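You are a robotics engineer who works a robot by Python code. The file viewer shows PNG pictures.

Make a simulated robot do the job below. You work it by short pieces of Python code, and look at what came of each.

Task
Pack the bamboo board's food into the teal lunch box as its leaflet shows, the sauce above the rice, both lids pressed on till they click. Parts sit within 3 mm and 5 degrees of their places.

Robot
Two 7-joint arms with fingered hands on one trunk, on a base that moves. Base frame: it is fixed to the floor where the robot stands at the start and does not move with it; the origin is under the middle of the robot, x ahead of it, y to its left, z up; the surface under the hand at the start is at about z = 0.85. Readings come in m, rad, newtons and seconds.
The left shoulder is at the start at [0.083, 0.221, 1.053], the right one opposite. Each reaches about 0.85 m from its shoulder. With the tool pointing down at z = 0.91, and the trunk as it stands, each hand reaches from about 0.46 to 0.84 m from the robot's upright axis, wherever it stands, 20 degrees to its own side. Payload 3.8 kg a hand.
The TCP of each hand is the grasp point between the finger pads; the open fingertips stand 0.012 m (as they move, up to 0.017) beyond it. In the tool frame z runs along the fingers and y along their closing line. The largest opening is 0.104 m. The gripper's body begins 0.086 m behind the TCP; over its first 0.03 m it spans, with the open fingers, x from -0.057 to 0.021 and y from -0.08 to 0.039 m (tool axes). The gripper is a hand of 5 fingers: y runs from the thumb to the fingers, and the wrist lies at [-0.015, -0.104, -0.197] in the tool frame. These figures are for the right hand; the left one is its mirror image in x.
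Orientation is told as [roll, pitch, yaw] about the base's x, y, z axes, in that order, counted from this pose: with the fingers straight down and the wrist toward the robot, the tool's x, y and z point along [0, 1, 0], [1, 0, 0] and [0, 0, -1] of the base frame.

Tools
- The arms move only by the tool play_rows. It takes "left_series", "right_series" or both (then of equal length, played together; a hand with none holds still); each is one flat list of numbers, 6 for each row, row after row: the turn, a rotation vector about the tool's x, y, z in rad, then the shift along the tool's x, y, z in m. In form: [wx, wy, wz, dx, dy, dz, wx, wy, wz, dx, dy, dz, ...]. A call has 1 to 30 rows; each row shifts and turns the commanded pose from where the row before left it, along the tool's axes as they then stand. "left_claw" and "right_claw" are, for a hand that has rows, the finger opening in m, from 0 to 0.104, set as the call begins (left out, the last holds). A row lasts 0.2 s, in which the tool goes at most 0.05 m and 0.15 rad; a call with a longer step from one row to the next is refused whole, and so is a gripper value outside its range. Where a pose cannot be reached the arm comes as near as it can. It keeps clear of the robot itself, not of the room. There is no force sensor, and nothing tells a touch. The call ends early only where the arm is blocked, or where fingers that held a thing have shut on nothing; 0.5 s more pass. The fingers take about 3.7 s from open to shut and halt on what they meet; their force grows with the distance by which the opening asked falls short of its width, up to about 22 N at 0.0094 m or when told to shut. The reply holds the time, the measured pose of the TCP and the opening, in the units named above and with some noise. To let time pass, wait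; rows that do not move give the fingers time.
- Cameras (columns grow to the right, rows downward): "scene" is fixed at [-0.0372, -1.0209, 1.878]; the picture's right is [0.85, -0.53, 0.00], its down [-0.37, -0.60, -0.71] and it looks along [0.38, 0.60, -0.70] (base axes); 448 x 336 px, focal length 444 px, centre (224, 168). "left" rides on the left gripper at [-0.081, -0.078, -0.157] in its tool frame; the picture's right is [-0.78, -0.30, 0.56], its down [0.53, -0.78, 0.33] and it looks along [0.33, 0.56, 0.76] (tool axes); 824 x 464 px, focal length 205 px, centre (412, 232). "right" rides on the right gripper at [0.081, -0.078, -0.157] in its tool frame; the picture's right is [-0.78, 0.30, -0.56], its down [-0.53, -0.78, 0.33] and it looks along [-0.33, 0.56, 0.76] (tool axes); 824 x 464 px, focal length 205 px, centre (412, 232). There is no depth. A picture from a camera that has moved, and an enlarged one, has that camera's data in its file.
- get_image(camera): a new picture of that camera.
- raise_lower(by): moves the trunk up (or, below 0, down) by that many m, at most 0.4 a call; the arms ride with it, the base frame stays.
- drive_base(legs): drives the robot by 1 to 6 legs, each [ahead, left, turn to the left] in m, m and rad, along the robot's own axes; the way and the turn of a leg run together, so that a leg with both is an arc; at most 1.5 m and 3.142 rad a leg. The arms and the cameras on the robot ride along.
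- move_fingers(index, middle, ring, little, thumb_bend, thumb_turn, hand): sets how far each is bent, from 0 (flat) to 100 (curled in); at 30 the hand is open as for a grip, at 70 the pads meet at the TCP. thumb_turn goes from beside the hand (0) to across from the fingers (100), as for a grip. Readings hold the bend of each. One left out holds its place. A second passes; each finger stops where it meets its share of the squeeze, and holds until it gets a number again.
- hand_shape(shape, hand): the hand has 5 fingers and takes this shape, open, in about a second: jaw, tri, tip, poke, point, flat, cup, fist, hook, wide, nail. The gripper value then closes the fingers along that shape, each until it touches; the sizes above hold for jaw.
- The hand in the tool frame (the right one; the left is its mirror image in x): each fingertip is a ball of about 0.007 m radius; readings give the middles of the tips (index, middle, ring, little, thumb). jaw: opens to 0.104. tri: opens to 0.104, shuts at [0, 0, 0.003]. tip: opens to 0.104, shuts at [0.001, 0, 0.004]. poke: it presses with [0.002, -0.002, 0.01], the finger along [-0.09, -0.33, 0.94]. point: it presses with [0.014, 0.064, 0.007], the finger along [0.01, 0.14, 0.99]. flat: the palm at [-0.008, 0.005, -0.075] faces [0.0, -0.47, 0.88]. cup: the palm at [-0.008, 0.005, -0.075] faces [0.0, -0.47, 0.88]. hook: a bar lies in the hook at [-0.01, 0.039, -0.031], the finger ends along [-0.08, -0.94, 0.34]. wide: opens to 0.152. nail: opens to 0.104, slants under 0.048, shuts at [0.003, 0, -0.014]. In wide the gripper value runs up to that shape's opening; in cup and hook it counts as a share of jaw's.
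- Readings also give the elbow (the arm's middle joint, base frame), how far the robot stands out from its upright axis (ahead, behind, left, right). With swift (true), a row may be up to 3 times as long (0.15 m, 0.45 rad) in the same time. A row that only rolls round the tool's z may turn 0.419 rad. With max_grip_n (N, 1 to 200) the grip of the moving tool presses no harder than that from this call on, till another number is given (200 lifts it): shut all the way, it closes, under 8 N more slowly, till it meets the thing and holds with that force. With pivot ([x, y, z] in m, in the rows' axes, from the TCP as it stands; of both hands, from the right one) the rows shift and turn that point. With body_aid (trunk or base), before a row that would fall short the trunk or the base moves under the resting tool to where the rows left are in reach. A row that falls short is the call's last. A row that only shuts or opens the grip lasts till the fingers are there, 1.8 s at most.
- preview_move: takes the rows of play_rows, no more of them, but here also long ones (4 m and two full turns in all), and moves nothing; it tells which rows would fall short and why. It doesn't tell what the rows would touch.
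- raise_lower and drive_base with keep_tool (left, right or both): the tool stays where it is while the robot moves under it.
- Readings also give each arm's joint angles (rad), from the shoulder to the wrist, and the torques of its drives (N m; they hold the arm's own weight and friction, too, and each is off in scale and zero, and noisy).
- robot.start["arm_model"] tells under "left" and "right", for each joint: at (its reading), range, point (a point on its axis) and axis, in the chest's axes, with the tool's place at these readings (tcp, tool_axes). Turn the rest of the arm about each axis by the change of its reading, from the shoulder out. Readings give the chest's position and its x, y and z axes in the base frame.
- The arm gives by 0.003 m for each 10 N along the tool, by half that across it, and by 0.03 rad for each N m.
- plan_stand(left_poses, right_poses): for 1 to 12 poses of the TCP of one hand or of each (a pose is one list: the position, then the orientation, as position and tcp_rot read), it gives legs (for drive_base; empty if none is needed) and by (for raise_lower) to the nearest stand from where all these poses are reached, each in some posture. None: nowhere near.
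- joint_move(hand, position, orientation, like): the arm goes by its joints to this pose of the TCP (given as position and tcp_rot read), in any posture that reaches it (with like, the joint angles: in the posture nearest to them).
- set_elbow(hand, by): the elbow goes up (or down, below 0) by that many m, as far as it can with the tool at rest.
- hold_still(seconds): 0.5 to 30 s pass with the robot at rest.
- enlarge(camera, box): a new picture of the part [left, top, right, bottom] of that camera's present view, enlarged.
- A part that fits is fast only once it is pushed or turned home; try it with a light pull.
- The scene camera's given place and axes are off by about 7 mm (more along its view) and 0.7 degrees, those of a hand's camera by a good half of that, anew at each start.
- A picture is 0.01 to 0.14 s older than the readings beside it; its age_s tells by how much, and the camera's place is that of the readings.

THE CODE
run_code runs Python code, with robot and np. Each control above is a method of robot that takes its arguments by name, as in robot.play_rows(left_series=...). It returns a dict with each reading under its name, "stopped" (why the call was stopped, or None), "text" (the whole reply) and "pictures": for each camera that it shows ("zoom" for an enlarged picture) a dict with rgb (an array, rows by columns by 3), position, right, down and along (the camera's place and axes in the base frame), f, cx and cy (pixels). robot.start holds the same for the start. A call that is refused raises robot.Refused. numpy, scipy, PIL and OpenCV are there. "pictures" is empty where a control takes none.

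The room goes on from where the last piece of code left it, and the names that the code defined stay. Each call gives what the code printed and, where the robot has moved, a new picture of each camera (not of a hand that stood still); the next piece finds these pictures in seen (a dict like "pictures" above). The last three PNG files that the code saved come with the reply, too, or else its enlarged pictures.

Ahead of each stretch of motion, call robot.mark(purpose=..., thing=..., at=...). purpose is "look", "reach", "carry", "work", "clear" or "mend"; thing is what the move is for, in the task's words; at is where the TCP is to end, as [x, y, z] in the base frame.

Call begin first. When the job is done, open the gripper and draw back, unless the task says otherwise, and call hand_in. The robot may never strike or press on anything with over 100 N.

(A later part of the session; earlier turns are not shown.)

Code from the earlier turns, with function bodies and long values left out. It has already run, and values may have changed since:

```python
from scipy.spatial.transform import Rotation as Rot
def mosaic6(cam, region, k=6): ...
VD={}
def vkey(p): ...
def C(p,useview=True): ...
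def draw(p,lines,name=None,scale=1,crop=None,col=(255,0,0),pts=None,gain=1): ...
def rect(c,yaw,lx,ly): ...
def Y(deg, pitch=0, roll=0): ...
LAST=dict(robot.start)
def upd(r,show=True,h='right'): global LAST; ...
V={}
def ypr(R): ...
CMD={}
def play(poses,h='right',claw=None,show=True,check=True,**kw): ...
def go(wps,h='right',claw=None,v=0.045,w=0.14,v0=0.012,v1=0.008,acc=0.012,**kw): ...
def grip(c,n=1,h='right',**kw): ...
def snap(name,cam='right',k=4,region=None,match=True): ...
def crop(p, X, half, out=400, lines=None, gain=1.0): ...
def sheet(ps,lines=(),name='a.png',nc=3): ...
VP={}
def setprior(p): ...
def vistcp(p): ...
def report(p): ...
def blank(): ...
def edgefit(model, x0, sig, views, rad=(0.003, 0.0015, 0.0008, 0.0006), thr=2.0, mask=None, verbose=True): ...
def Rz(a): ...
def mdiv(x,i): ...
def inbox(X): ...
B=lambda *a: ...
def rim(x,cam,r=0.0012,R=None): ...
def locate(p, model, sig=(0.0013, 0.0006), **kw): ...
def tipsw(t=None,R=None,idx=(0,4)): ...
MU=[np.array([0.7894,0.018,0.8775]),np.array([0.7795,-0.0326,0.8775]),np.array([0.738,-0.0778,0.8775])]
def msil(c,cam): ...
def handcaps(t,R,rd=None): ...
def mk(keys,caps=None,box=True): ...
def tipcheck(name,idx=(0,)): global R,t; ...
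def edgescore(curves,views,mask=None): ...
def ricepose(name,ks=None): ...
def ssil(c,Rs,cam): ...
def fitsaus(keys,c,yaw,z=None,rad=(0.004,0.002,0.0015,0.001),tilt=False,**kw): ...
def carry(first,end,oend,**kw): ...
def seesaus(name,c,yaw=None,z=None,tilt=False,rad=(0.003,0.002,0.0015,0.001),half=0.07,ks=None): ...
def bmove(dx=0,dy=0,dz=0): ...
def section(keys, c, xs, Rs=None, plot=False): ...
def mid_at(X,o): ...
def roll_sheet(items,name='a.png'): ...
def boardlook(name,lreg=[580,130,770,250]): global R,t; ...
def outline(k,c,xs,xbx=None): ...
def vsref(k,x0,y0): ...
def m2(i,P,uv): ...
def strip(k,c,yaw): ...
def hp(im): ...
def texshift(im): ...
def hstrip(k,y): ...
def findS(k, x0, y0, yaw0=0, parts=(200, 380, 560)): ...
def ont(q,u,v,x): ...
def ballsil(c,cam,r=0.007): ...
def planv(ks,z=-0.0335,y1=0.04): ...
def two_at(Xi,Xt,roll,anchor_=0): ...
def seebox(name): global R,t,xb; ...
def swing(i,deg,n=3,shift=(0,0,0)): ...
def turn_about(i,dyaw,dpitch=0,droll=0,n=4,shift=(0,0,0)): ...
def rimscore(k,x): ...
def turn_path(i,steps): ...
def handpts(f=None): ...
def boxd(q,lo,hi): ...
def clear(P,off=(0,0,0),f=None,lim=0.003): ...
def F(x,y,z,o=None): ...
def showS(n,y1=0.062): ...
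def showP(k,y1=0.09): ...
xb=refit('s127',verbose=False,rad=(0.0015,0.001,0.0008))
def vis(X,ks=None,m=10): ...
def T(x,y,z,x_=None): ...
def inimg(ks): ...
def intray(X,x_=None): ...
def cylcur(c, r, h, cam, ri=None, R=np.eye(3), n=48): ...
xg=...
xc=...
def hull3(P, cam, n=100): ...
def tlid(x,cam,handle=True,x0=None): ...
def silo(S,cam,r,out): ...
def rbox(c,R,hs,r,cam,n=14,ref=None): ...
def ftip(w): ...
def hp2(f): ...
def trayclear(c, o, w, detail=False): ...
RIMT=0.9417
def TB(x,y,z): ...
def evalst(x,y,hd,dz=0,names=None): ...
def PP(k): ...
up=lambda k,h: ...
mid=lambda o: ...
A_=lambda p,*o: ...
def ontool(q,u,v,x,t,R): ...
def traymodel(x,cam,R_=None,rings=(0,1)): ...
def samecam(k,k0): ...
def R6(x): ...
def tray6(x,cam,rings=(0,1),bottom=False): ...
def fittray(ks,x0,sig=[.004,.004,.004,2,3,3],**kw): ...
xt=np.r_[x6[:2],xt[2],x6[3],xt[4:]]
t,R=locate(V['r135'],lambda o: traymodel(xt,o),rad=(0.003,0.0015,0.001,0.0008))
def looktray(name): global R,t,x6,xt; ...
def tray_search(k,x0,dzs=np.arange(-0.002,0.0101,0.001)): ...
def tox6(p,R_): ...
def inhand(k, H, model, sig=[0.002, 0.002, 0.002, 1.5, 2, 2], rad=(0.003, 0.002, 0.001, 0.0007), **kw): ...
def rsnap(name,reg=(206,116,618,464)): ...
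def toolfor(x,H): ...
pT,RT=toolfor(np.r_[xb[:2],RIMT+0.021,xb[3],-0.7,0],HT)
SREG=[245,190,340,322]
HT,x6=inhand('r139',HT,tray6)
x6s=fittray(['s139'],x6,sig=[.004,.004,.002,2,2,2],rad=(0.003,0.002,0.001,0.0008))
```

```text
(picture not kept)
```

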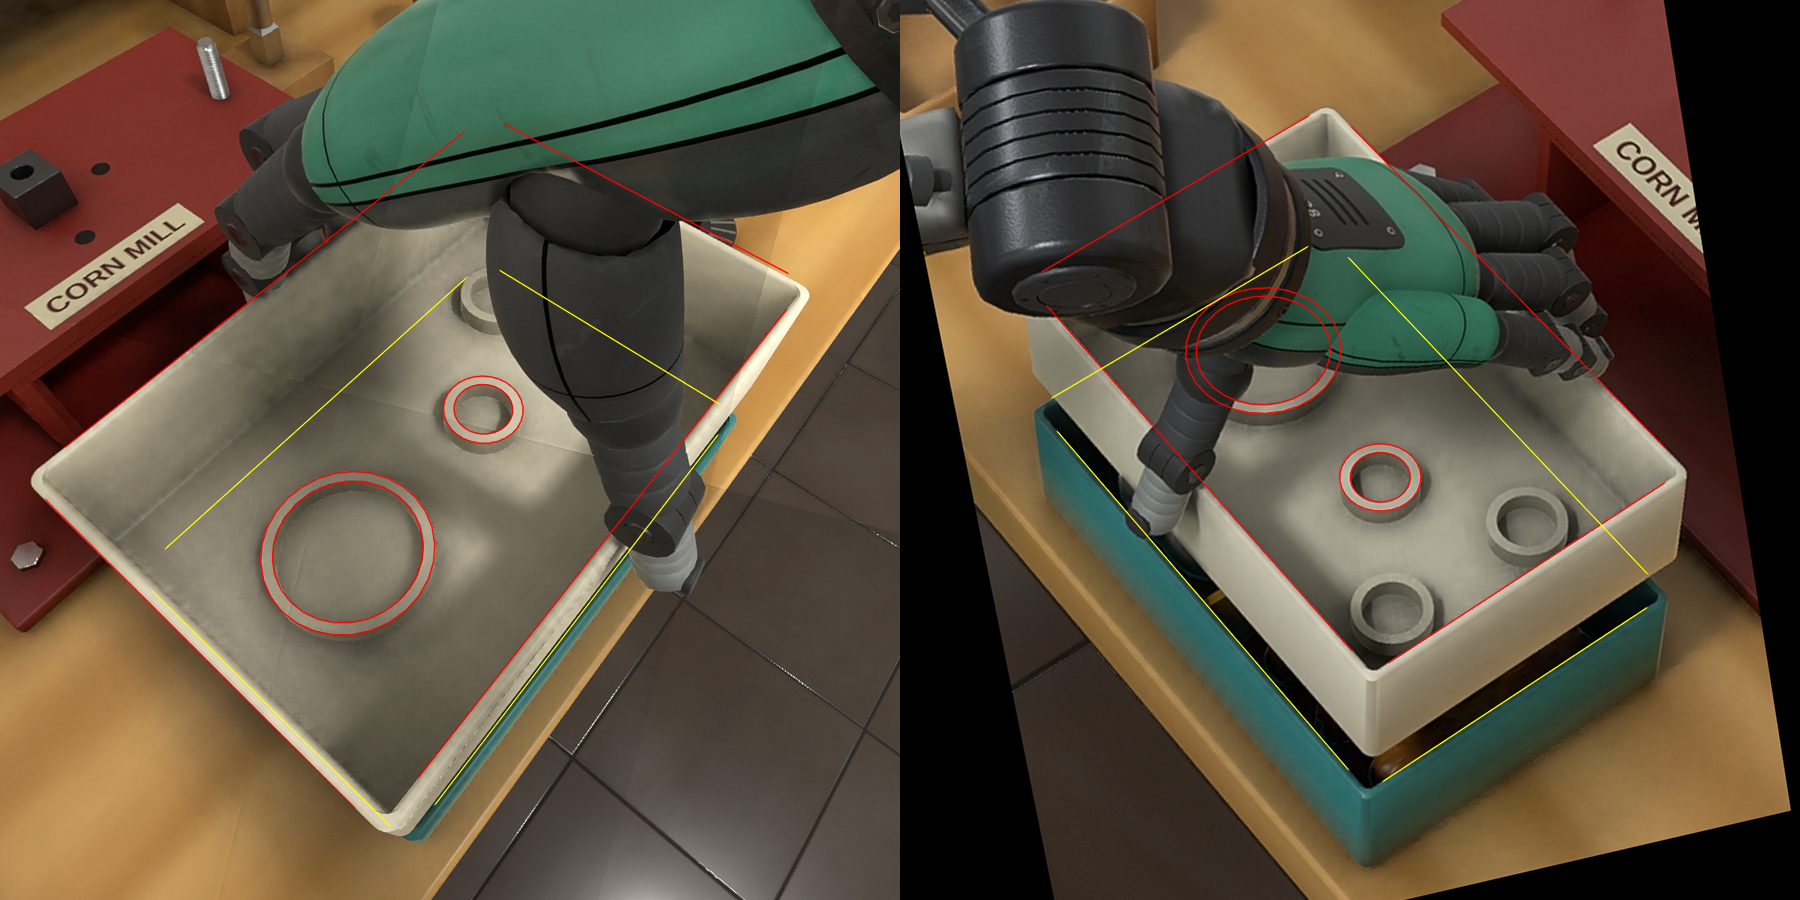

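```python
pa,Ra=CMD['right']
go([(pa+[-0.002,-0.0002,-0.005],None),(pa+[-0.0024,-0.0002,-0.011],None)],v=0.005,v0=0.004,v1=0.002)
def joint(kr,ks,model,x0,sig,csig=(0.006,0.0015),rad=(0.002,0.001,0.0008,0.0006),mask=None,thr=2.0):
    # fits the thing's pose and the hand camera's pose together; model(x,cam,i) -> curves; view 0 is the hand camera
    p=V[kr]; k=vkey(p); setprior(p); VD[k]=VP[k].copy(); pc=C(p); Rk=np.stack([pc['right'],pc['down'],pc['along']],1); o=pc['position']; cams=[C(V[n])['position'] for n in ks]
    def m(y,i):
        x=y[6:]
        if i: return model(x,cams[i-1],i)
        D=Rk@Rot.from_rotvec(-y[:3]).as_matrix()@Rk.T; return [o+(c-o-Rk@y[3:6])@D.T for c in model(x,o+Rk@y[3:6],0)]
    y=edgefit(m,np.r_[np.zeros(6),x0],np.r_[[csig[0]/3]*3+[csig[1]/3]*3,sig],[p]+[V[n] for n in ks],rad=rad,mask=mask,thr=thr); VD[k]=VD[k]+y[:6]
    global t,R
    t,R=report(p); return y[6:]
def traybox(x,cam,i):
    R_=R6(x); rb=rim(xb,cam); o=traymodel(x,cam,R_,(0,1) if i==0 else (1,2,3))
    near=max(rb,key=lambda c:-inbox(c.mean(0))[0]); right=max(rb,key=lambda c:-inbox(c.mean(0))[1])
    return o+([near] if i==0 else [])
def seetray(n):
    global HT,x6
    rsnap('r'+n); V['s'+n]=mosaic6('scene',SREG); blank(); HT,x6=inhand('r'+n,HT,tray6)
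    t_,R_=vistcp(V['r'+n]); x6=joint('r'+n,['s'+n],traybox,x6,[.003]*3+[1]*3,mask=mk(['r'+n,'s'+n],handcaps(t_,R_)))
    print('tray in box mm: rim',(inbox(x6[:3])*1000).round(2),'lip',(inbox(x6[:3]+R6(x6)@[0,0,-0.052])*1000).round(2),'yaw,rx,ry',(x6[3:]-[xb[3],0,0]).round(2))
    sheet([draw(q,[tray6(x6,q['position']),rim(xb,q['position'])]) for q in [crop(V[k+n],x6[:3]-[0,0,0.04],0.14,900,gain=1.3) for k in 'rs']],nc=2)
seetray('140')
```

```text
t 355.1 stopped: None | pos [0.4253, -0.5605, 0.9366] rpy [  0.5   5.6 -10.2] w 0.121
   q [-0.653, 0.707, 1.419, 1.339, 1.152, -1.37, -0.606] tau [-2.92, 10.01, 5.42, 2.79, 0.56, 0.64, 0.0] elbow [0.1299, -0.3147, 1.0821] base [0.0766, 0.1276, 0.347] chest [0.0644, 0.1211, 1.2396]
   rows 3 meas-cmd mm [ 2.1 -0.9 -0.7] deg [-0.02 -0.16 -0.2 ]
fit n [215] of [240] median mm 0.08
in hand mm [ -1.6  13.2 -15.9] moved [ 0.  -0.  -0.1] turned [ 0.07  0.07 -0.01] | world [ 0.4396 -0.5641  0.9511] [-9.48 -0.58 -0.06]
fit n [174, 238] of [270, 300] median mm 0.06
seen tcp [ 0.4253 -0.5599  0.936 ] [-10.1    5.23   0.74] | minus cmd [ 2.2 -0.4 -1.3] [ 0.07 -0.48  0.09]
tray in box mm: rim [-0.65 -0.53 54.99] lip [-0.26 -0.82  2.99] yaw,rx,ry [ 0.08 -0.32 -0.43]
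at 355 s; pictures: scene, right, z.png, a.png
```

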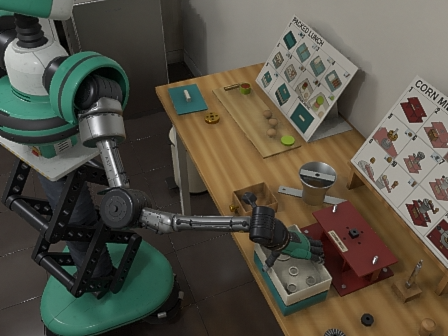

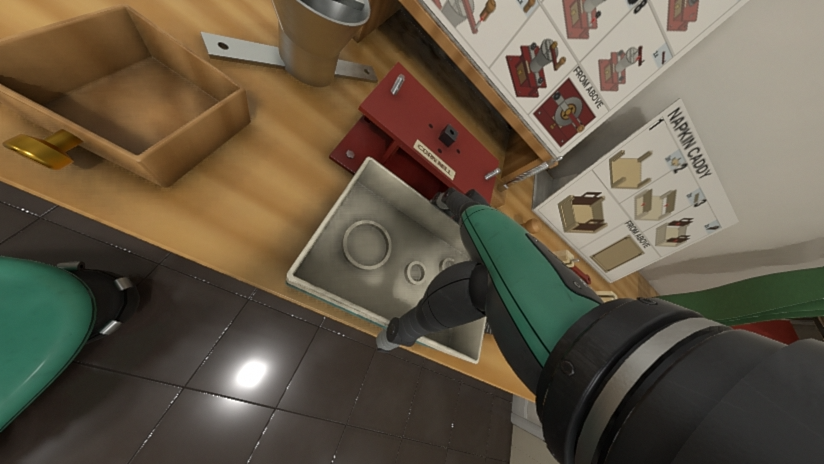

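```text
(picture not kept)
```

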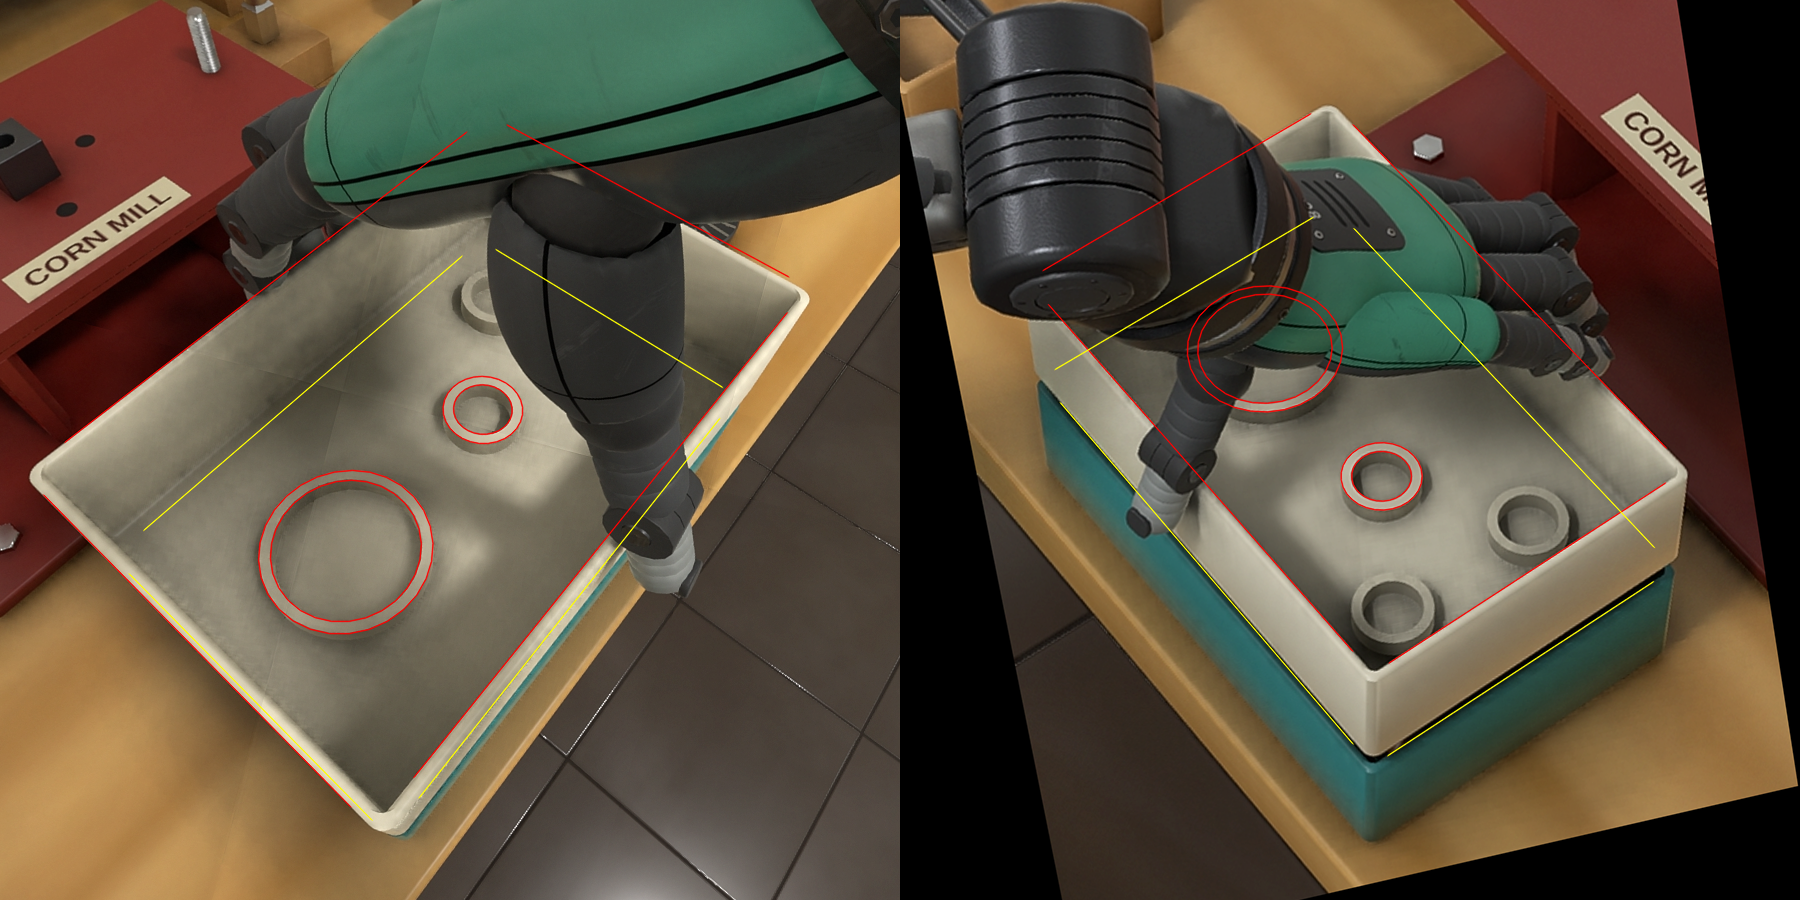

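```python
pa,Ra=CMD['right']; dl=Rz(xb[3])@[0.0002,0.0008,0]
play([(pa+dl+[0,0,-z],Ra) for z in (0.001,0.003,0.005,0.0075,0.0095)])
print(LAST['right_fingertips'])
def traybox(x,cam,i):
    o=traymodel(x,cam,R6(x),(0,1) if i==0 else (1,2,3))
    return o
seetray('141')
```

```text
t 356.4 stopped: None | pos [0.4253, -0.5586, 0.9272] rpy [  0.5   5.5 -10.3] w 0.1413
   q [-0.642, 0.698, 1.403, 1.332, 1.148, -1.353, -0.614] tau [-2.71, 8.7, 4.86, 2.91, 0.3, 0.56, -0.09] elbow [0.1292, -0.3153, 1.0792] base [0.0766, 0.1276, 0.347] chest [0.0644, 0.1213, 1.2396]
   rows 5 meas-cmd mm [ 1.8  0.2 -0.6] deg [-0.08 -0.21 -0.2 ]
[[0.0064, 0.0795, -0.0121], [-0.0107, 0.079, -0.0108], [-0.0267, 0.0807, -0.0134], [-0.044, 0.0708, -0.0303], [-0.0002, -0.0563, 0.0015]]
fit n [212] of [240] median mm 0.08
in hand mm [ -2.   12.9 -16.3] moved [-0.4 -0.3 -0.4] turned [ 0.34  0.1  -0.12] | world [ 0.4391 -0.5638  0.9419] [-9.42 -0.48  0.24]
fit n [174, 238] of [240, 300] median mm 0.06
seen tcp [ 0.4258 -0.559   0.9265] [-10.15   5.15   0.8 ] | minus cmd [ 2.3 -0.2 -1.3] [ 0.02 -0.57  0.14]
tray in box mm: rim [-0.62  0.02 46.  ] lip [-0.49 -0.12 -6.  ] yaw,rx,ry [ 0.14 -0.15 -0.14]
at 356 s; pictures: scene, right, z.png, a.png
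```

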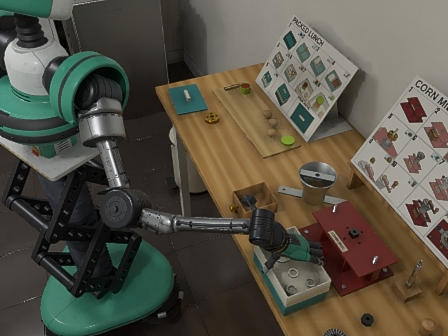

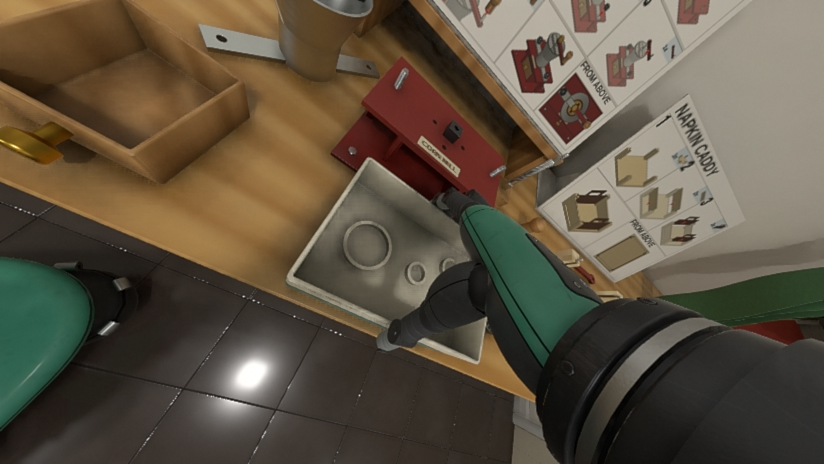

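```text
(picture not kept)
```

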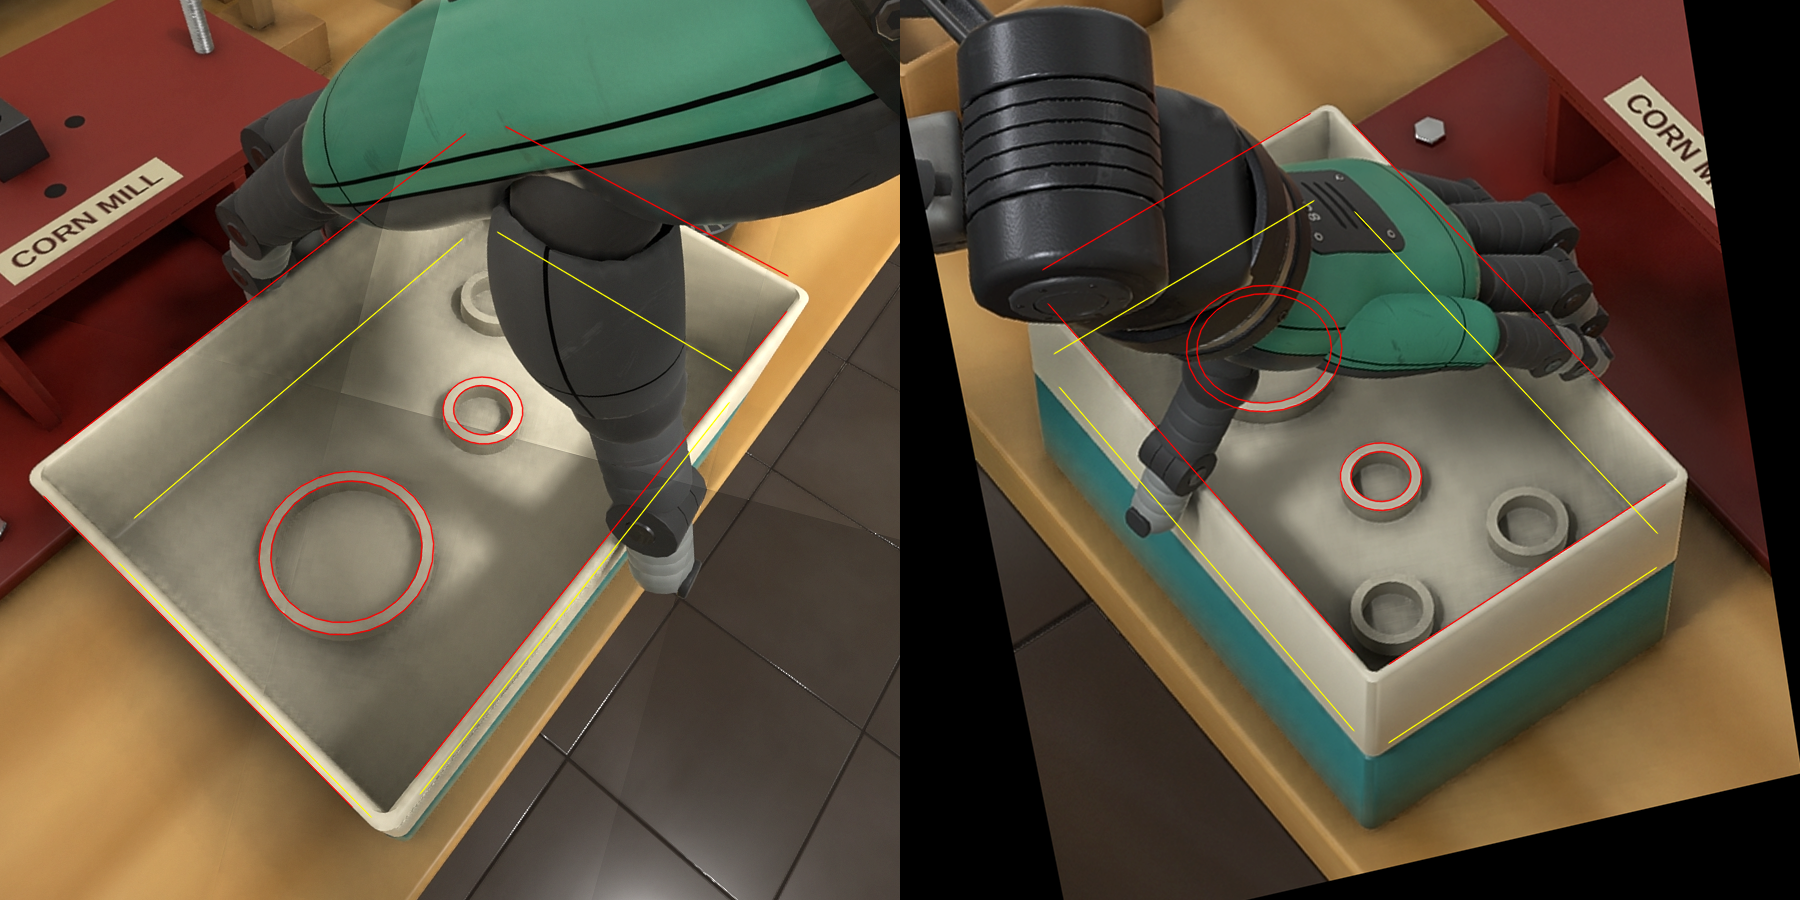

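```python
pa,Ra=CMD['right']
robot.mark(purpose='work',thing='white tray',at=[float(v) for v in (pa-[0,0,0.003]).round(3)])
play([(pa+[0,0,-z],Ra) for z in (0.0015,0.003)]); print(LAST['right_fingertips'])
robot.mark(purpose='clear',thing='white tray',at=[0.47,-0.5,1.0])
grip(0.152,1)
seetray('142'); print([(((a-x6[:3])@R6(x6))*1000).round(1) for a in tipsw(t,R,range(5))])
```

```text
t 357.1 stopped: None | pos [0.4254, -0.5583, 0.9267] rpy [  0.4   5.5 -10.3] w 0.1413
   q [-0.641, 0.696, 1.4, 1.332, 1.147, -1.349, -0.613] tau [-2.67, 8.17, 3.41, 1.96, 0.28, 0.4, -0.09] elbow [0.1289, -0.3129, 1.078] base [0.0766, 0.1276, 0.347] chest [0.0639, 0.1218, 1.2396]
   rows 2 meas-cmd mm [1.9 0.5 1.9] deg [-0.08 -0.21 -0.25]
[[0.0064, 0.0795, -0.0121], [-0.0107, 0.079, -0.0108], [-0.0267, 0.0807, -0.0134], [-0.044, 0.0708, -0.0303], [-0.0004, -0.0556, 0.002]]
t 360.5 stopped: None | pos [0.425, -0.5586, 0.9245] rpy [  0.5   5.7 -10.2] w 0.1473
   q [-0.641, 0.695, 1.396, 1.332, 1.147, -1.351, -0.616] tau [-2.81, 8.56, 4.2, 2.63, 0.53, 0.66, 0.03] elbow [0.1263, -0.3124, 1.0781] base [0.0766, 0.1276, 0.347] chest [0.064, 0.1215, 1.2396]
   rows 1 meas-cmd mm [ 1.5  0.2 -0.3] deg [-0.02  0.01 -0.14]
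   bend [15.0, 16.0, 12.0, 6.0, 0.0, 100.0] tips [[0.0057, 0.0826, -0.0141], [-0.0108, 0.0831, -0.0124], [-0.0279, 0.084, -0.0184], [-0.0439, 0.0732, -0.033], [0.0008, -0.0597, -0.0012]]
fit n [198] of [240] median mm 0.08
in hand mm [ -2.   13.8 -19.2] moved [-0.   0.9 -2.9] turned [-0.17  0.03  0.28] | world [ 0.4399 -0.563   0.9427] [-9.59 -0.49  0.26]
fit n [174, 239] of [240, 300] median mm 0.06
seen tcp [ 0.4248 -0.5583  0.9244] [-10.04   5.36   0.75] | minus cmd [ 1.3  0.5 -0.4] [ 0.14 -0.35  0.09]
tray in box mm: rim [-0.46  0.57 46.58] lip [-0.39  0.42 -5.42] yaw,rx,ry [-0.03 -0.17 -0.08]
[array([ 68.2,   7.2, -11.5]), array([ 68.3,  -9.3, -13.5]), array([ 69.6, -26.5,  -7.9]), array([ 60.1, -42.6,   7.4]), array([-74.8,   3.7, -11. ])]
at 361 s; pictures: scene, right, z.png, a.png
```

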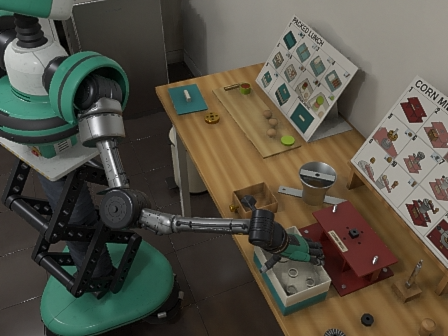

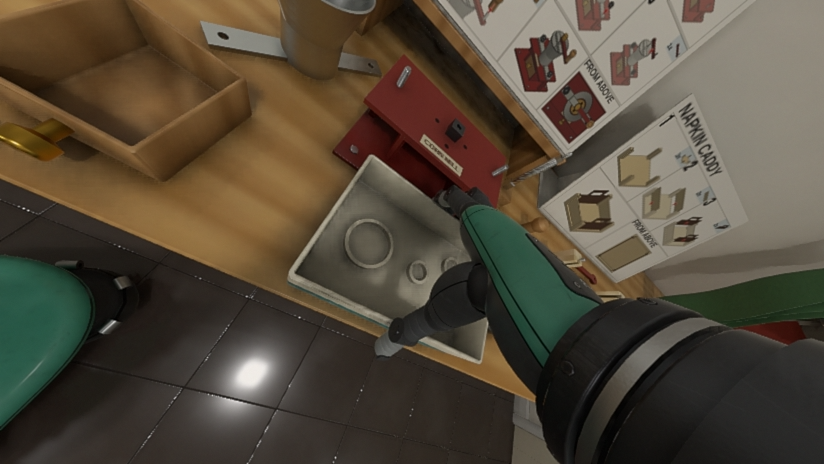

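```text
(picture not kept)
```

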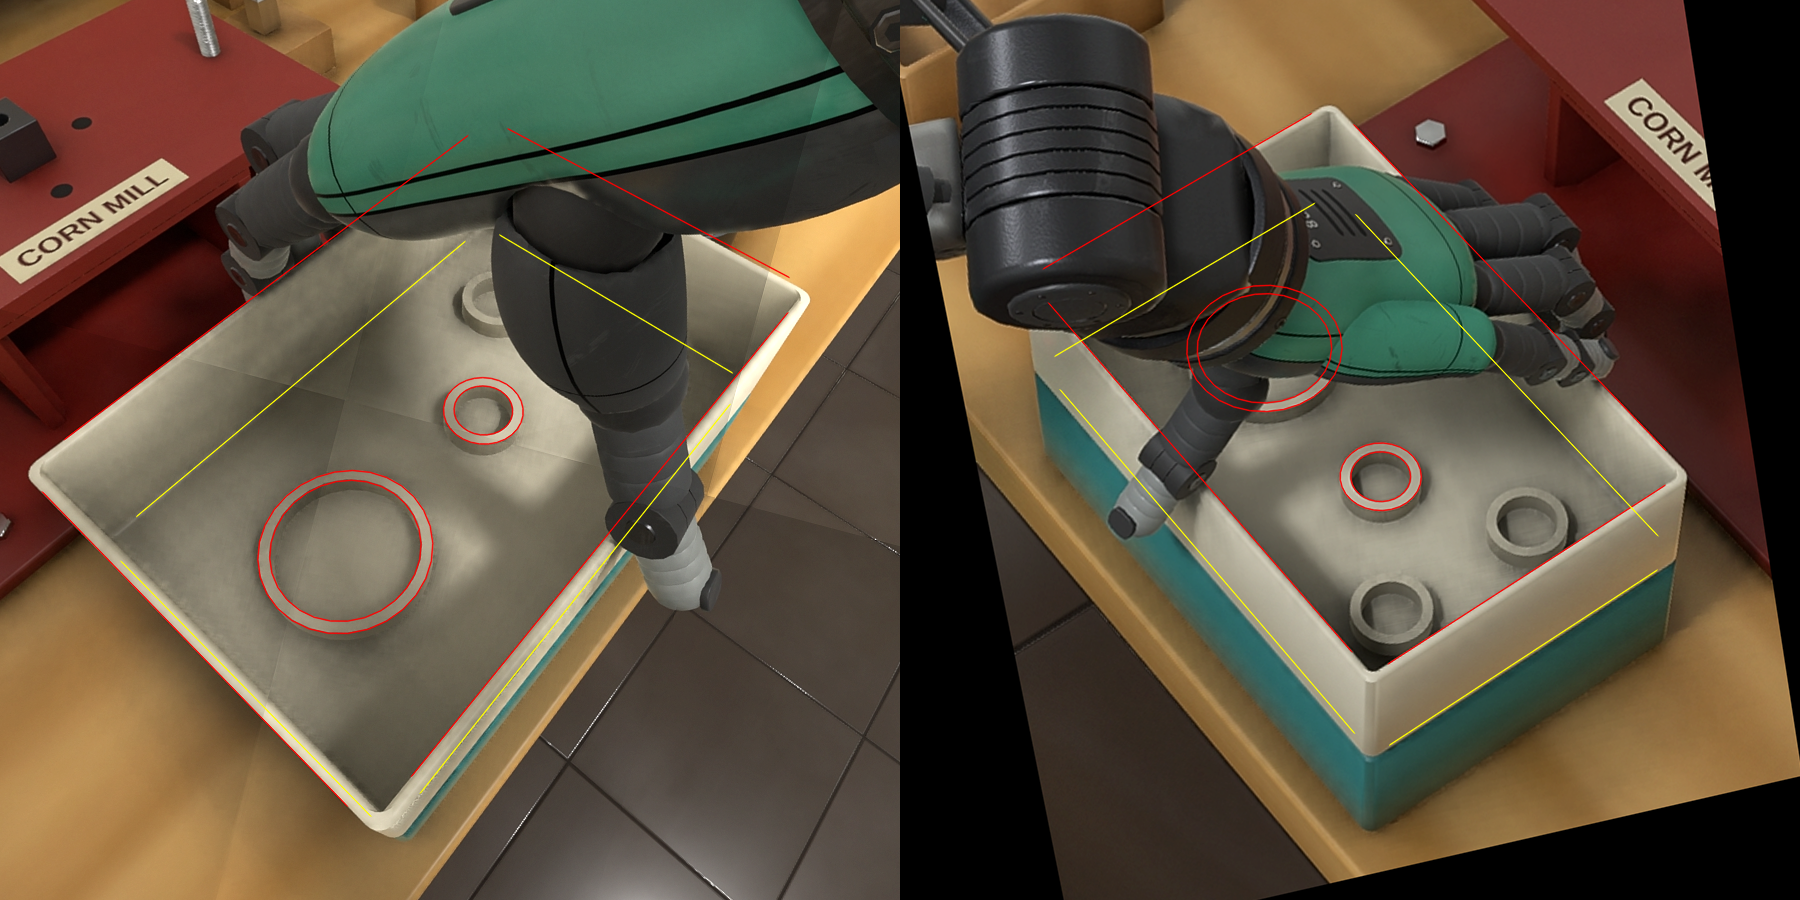

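```python
pa,Ra=CMD['right']
go([(pa+[0.0005,0,0.022],None),(pa+[0.012,0.02,0.052],None),([0.49,-0.46,1.0],(-8,3,-5))],v=0.035,v0=0.005,v1=0.015,acc=0.008)
upd(robot.hand_shape(shape='tip',hand='right'))
rsnap('r143'); V['s143']=mosaic6('scene',SREG); blank()
def tray4(x,cam,rings=(0,1,2,3)): return traymodel(np.r_[x[:2],RIMT,x[2]],cam,None,rings)
def fit_tray_scene(k,**kw):
    global xt
    cam=C(V[k])['position']; x=edgefit(lambda x,i:tray4(x,cam),xt[[0,1,3]],[.004,.004,2],[V[k]],**kw); xt=np.r_[x[:2],RIMT,x[2],xt[4:]]; print('tray',xt[:4].round(4))
xt=np.r_[x6[:2],RIMT,x6[3],xt[4:]]
fit_tray_scene('s143',rad=(0.0015,0.001,0.0007)); print((inbox(xt[:3])*1000).round(2))
q=crop(V['s143'],xt[:3]-[0,0,0.04],0.125,1000,gain=1.4); sheet([draw(q,[traymodel(xt,q['position'],None,(0,1,2,3)),rect(B(0,0,0),Rz(xb[3]),0.12,0.18),rect(B(0,0,-0.046),Rz(xb[3]),0.12,0.18)])])
```

```text
t 362.3 stopped: None | pos [0.4916, -0.4605, 0.9988] rpy [-5.2  2.9 -8.3] w 0.1513
   q [-0.661, 0.684, 1.325, 1.792, 1.038, -1.408, -0.248] tau [-0.85, 8.12, 5.47, 1.92, 0.2, 0.64, -0.04] elbow [0.1226, -0.3121, 1.0751] base [0.0766, 0.1276, 0.347] chest [0.065, 0.1212, 1.2401]
   rows 7 meas-cmd mm [ 1.6 -0.5 -1.2] deg [-0.25 -0.14 -0.16]
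t 363.2 stopped: None | pos [0.4918, -0.4596, 0.9999] rpy [-5.   3.  -8.2] w 0.0968
   q [-0.661, 0.686, 1.325, 1.792, 1.04, -1.412, -0.246] tau [-0.66, 7.7, 5.49, 2.19, 0.12, 0.69, -0.03] elbow [0.1223, -0.3122, 1.0758] base [0.0766, 0.1276, 0.347] chest [0.0647, 0.121, 1.2401]
fit n [360] of [360] median mm 0.05
tray [ 0.4396 -0.5629  0.9417 -9.4944]
[-0.52  0.87 46.  ]
at 368 s; pictures: scene, right, z.png, a.png
```

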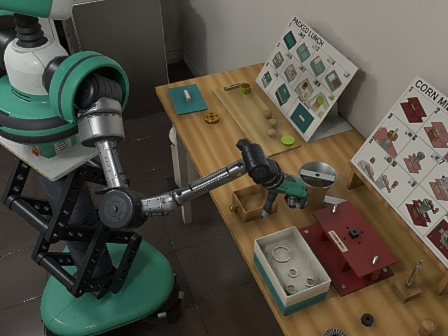

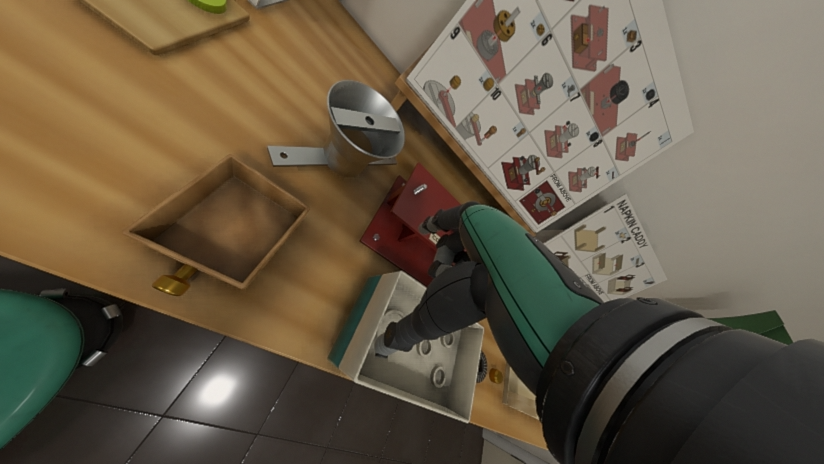

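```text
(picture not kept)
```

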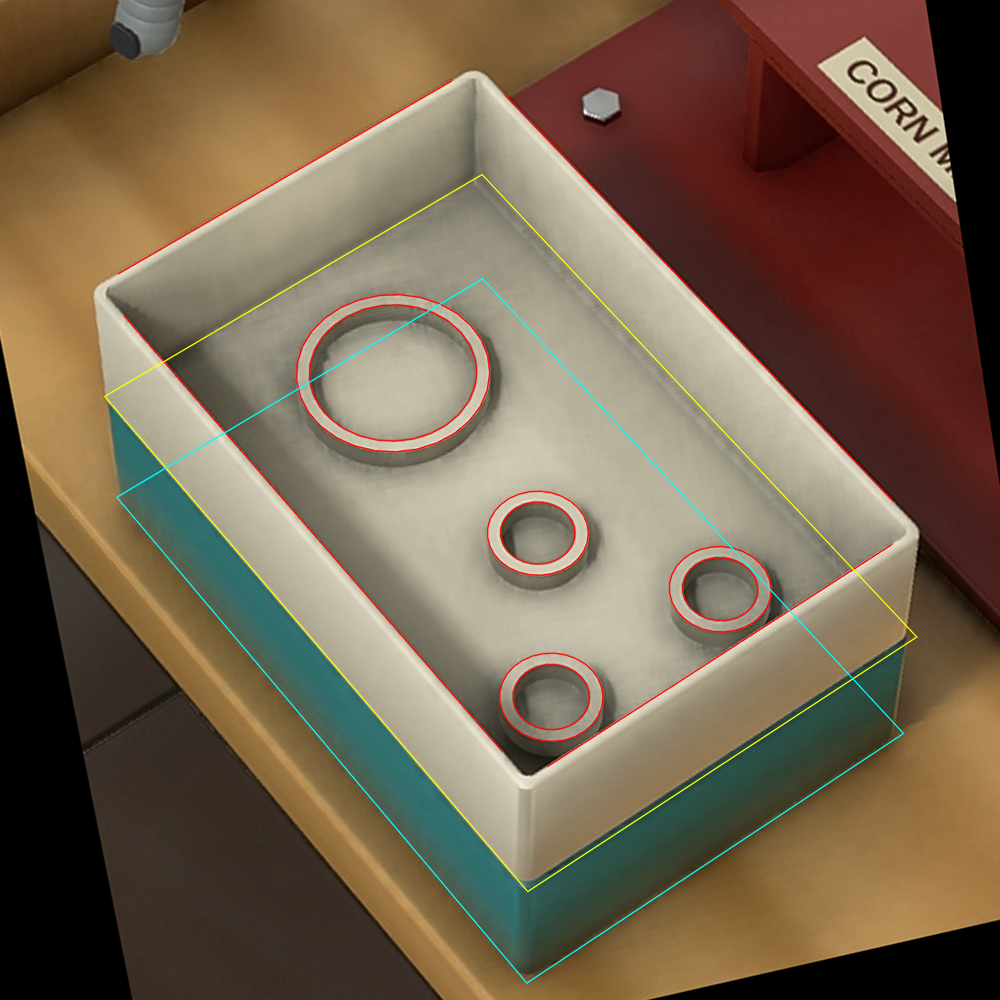

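```python
t,R=locate(V['r143'],lambda o: traymodel(xt,o,None,(1,2,3)),rad=(0.003,0.0015,0.001,0.0008))
sheet([crop(V['r143'],T(0,0.07,-0.04),0.09,900,gain=1.4)])
def hp3(f):
    P=hp2(f); D={n:a for n,a,r in P}; a=np.linspace(0,2*np.pi,13)[:-1]
    for n,hw,rr in [('tIP',0.0095,0.0075),('iDIP',0.008,0.0063),('iPIP',0.0085,0.0072)]:
        P+=[(n+'c',D[n]+[s*hw,rr*np.cos(b),rr*np.sin(b)],0.0) for s in (-1,1) for b in a]
    return P
def sbox(Q,lo,hi):
    dd=np.maximum(np.array(lo)-Q,Q-np.array(hi)); return np.linalg.norm(np.maximum(dd,0),axis=1)+np.minimum(dd.max(1),0)
TWk={'-x':([-0.08,-0.09,-0.046],[-0.057,0.09,0]),'+x':([0.057,-0.09,-0.046],[0.08,0.09,0]),'-y':([-0.06,-0.11,-0.046],[0.06,-0.087,0]),'+y':([-0.06,0.087,-0.046],[0.06,0.11,0])}
def trayclear(c,o,w,f=None,n=4):
    Rr=Y(*o); P=hp3(ftip(w) if f is None else f); Q=np.array(c)+(np.array([p[1] for p in P])-[0,-0.0003,0.0035])@Rr.T; rr=np.array([p[2] for p in P]); res={}
    for k,(lo,hi) in TWk.items():
        for p,dd in zip(P,sbox(Q,lo,hi)-rr): res[p[0]+k]=min(res.get(p[0]+k,1),dd)
    return [(k,round(float(v)*1000,1)) for k,v in sorted(res.items(),key=lambda a:a[1])[:n]]
for ro in (-30,-35,-40,-45):
    for pi in (0,-3):
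        for ya in (-48,-45,-42):
            print(ro,pi,ya,trayclear((-0.026,-0.056,-0.024),(ya,pi,ro),0.043))
```

```text
fit n [264] of [300] median mm 0.07
seen tcp [ 0.4927 -0.4599  0.9979] [-8.31  3.06 -5.04] | minus cmd [ 2.7  0.1 -2.1] [-0.31  0.06 -0.04]
-30 0 -48 [('iDIPc-y', -0.1), ('tIPc-x', 1.3), ('iDIP-y', 2.1), ('imid-y', 2.5)]
-30 0 -45 [('tIPc-x', -0.3), ('iDIPc-y', 1.4), ('tIP-x', 2.1), ('tmid-x', 2.4)]
-30 0 -42 [('tIPc-x', -1.9), ('tIP-x', 0.4), ('tmid-x', 1.0), ('tnail-x', 1.2)]
-30 -3 -48 [('iDIPc-y', 0.4), ('tIPc-x', 0.7), ('iDIP-y', 2.6), ('imid-y', 2.8)]
-30 -3 -45 [('tIPc-x', -1.0), ('tIP-x', 1.5), ('iDIPc-y', 1.9), ('tmid-x', 2.1)]
-30 -3 -42 [('tIPc-x', -2.6), ('tIP-x', -0.2), ('tmid-x', 0.7), ('tnail-x', 1.4)]
-35 0 -48 [('iDIPc-y', 0.6), ('tIPc-x', 2.5), ('iDIP-y', 2.8), ('imid-y', 2.8)]
-35 0 -45 [('tIPc-x', 0.8), ('iDIPc-y', 2.2), ('tnail-x', 2.2), ('thumb-x', 2.9)]
-35 0 -42 [('tIPc-x', -0.8), ('tnail-x', 1.1), ('tIP-x', 1.3), ('tmid-x', 1.5)]
-35 -3 -48 [('iDIPc-y', 1.1), ('tIPc-x', 1.9), ('index-y', 2.9), ('imid-y', 3.1)]
-35 -3 -45 [('tIPc-x', 0.2), ('tnail-x', 2.4), ('tIP-x', 2.6), ('tmid-x', 2.6)]
-35 -3 -42 [('tIPc-x', -1.5), ('tIP-x', 0.8), ('tmid-x', 1.2), ('tnail-x', 1.2)]
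-40 0 -48 [('iDIPc-y', 1.3), ('index-y', 2.9), ('imid-y', 3.1), ('tnail-x', 3.3)]
-40 0 -45 [('tIPc-x', 1.9), ('tnail-x', 2.1), ('thumb-x', 2.9), ('iDIPc-y', 2.9)]
-40 0 -42 [('tIPc-x', 0.2), ('tnail-x', 0.9), ('thumb-x', 1.8), ('tmid-x', 1.9)]
-40 -3 -48 [('iDIPc-y', 1.9), ('index-y', 2.9), ('tIPc-x', 3.1), ('imid-y', 3.3)]
-40 -3 -45 [('tIPc-x', 1.3), ('tnail-x', 2.2), ('thumb-x', 2.9), ('tmid-x', 3.1)]
-40 -3 -42 [('tIPc-x', -0.4), ('tnail-x', 1.0), ('tmid-x', 1.7), ('tIP-x', 1.7)]
-45 0 -48 [('iDIPc-y', 2.0), ('index-y', 2.9), ('tnail-x', 3.1), ('imid-y', 3.4)]
-45 0 -45 [('tnail-x', 1.9), ('thumb-x', 2.9), ('tIPc-x', 3.0), ('iDIPc-y', 3.7)]
-45 0 -42 [('tnail-x', 0.7), ('tIPc-x', 1.3), ('thumb-x', 1.8), ('tmid-x', 2.4)]
-45 -3 -48 [('iDIPc-y', 2.5), ('index-y', 2.9), ('tnail-x', 3.3), ('imid-y', 3.6)]
-45 -3 -45 [('tnail-x', 2.0), ('tIPc-x', 2.4), ('thumb-x', 2.9), ('tmid-x', 3.6)]
-45 -3 -42 [('tIPc-x', 0.6), ('tnail-x', 0.9), ('thumb-x', 1.9), ('tmid-x', 2.1)]
at 368 s; pictures: a.png
```

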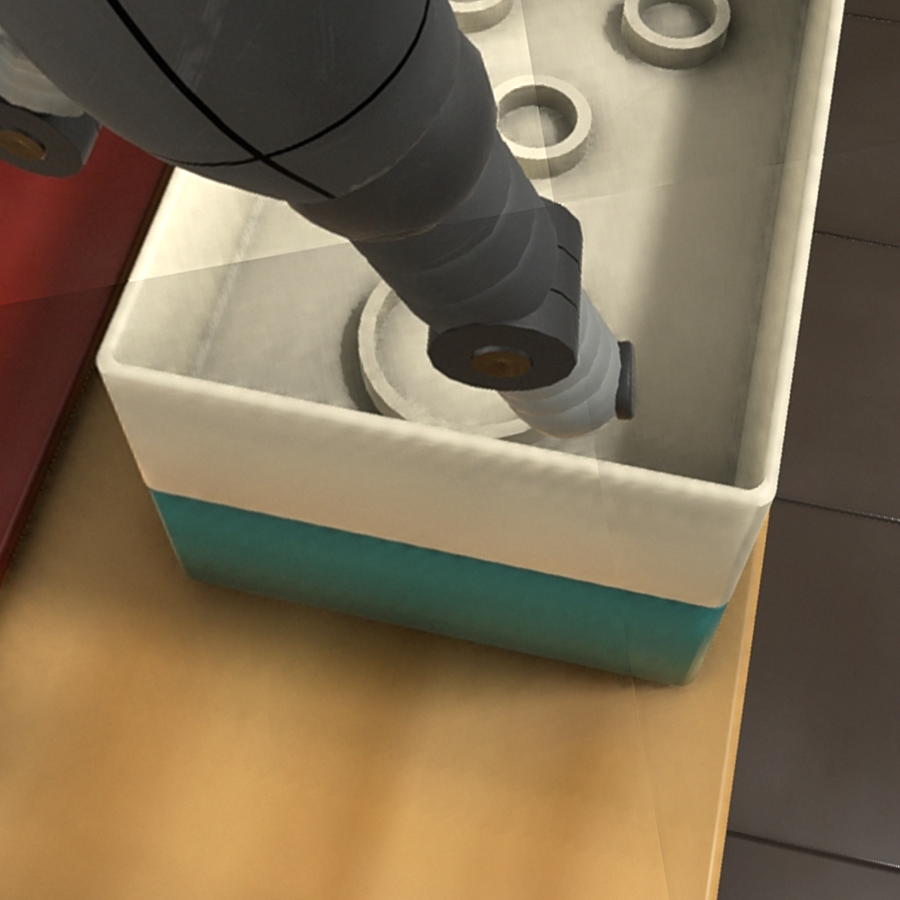

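```python
MID=np.array([0,-0.0003,0.0035])
def midat(X,o): return np.array(X)-Y(*o)@MID
offB=np.array([0.002,0.0005,-0.001])
oM=(-12,0,-40); m=MU[2]
robot.mark(purpose='reach',thing='first mushroom',at=[float(v) for v in midat(m,oM).round(3)])
go([([0.60,-0.28,0.995],(-10,1,-22)),(midat(m,oM)+[-0.025,-0.03,0.06],(-12,0,-39)),(midat(m,oM)+[0,0,0.016]-offB,oM)],claw=0.052,v1=0.005,max_grip_n=5)
print(LAST['right_fingertips'])
BREG=[235,80,310,160]
def boardmodel(o,ms=(0,1,2),lid=True,cup=False):
    return [msil(MU[i],o) for i in ms]+(cylcur(xg[:3],xg[3],xg[4],o)[:2] if lid else [])+(cylcur(xc[:3],xc[3],xc[4],o,xc[5]) if cup else [])
def lookboard(n,X,**kw):
    global t,R
    rsnap('r'+n); V['s'+n]=mosaic6('scene',BREG); blank(); t,R=vistcp(V['r'+n])
    t,R=locate(V['r'+n],lambda o:boardmodel(o,**kw),sig=(0.006,0.002),rad=(0.003,0.002,0.001,0.0007),mask=mk(['r'+n],handcaps(t,R)),thr=1.2)
    tp=tipsw(t,R); Rh=Rz(ypr(R)[0]); print('tips from target (hand yaw axes)',[((a-X)@Rh*1000).round(1) for a in tp],'mid world',((np.mean(tp,0)-X)*1000).round(1))
    sheet([draw(q,[boardmodel(q['position'],**kw),[ballsil(a,q['position']) for a in tp]]) for q in [crop(V[k+n],X,0.07,850,gain=1.5) for k in 'rs']],nc=2)
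lookboard('144',m)
```

```text
t 373.0 stopped: None | pos [0.7397, -0.0755, 0.897] rpy [-40.1  -0.2 -12.1] w 0.0514
   q [0.759, 0.543, -0.656, 1.276, -0.129, -1.655, 0.599] tau [19.17, 2.24, 3.88, 2.31, -0.88, 0.13, 0.07] elbow [0.3958, -0.1355, 1.0555] base [0.0766, 0.1276, 0.347] chest [0.0649, 0.1212, 1.2406]
   rows 14 meas-cmd mm [ 2.9  0.7 -0.2] deg [-0.15 -0.17 -0.11]
[[-0.0008, 0.0326, 0.0041], [-0.0092, -0.0039, -0.0463], [-0.0257, -0.0067, -0.0552], [-0.0362, -0.0075, -0.0614], [0.0001, -0.034, 0.0034]]
fit n [0] of [342] median mm 0.00
seen tcp [ 0.7407 -0.0754  0.8961] [-12.14  -0.07 -40.12] | minus cmd [ 3.9  0.8 -1.1] [-0.14 -0.07 -0.12]
tips from target (hand yaw axes) [array([34.7, -0.3, 16. ]), array([-31.9,   0.8,  15.9])] mid world [ 1.4 -0.1 16. ]
at 373 s; pictures: scene, right, z.png, a.png
```

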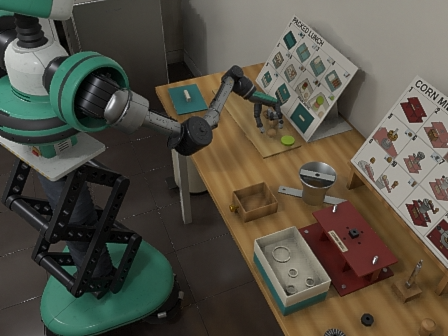

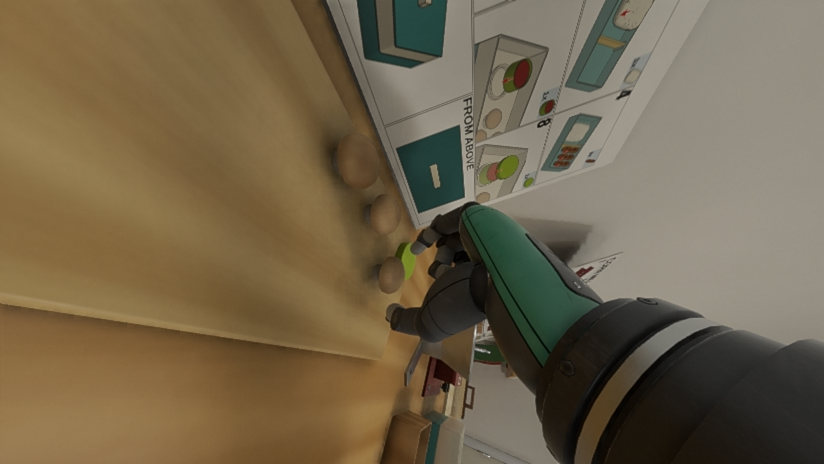

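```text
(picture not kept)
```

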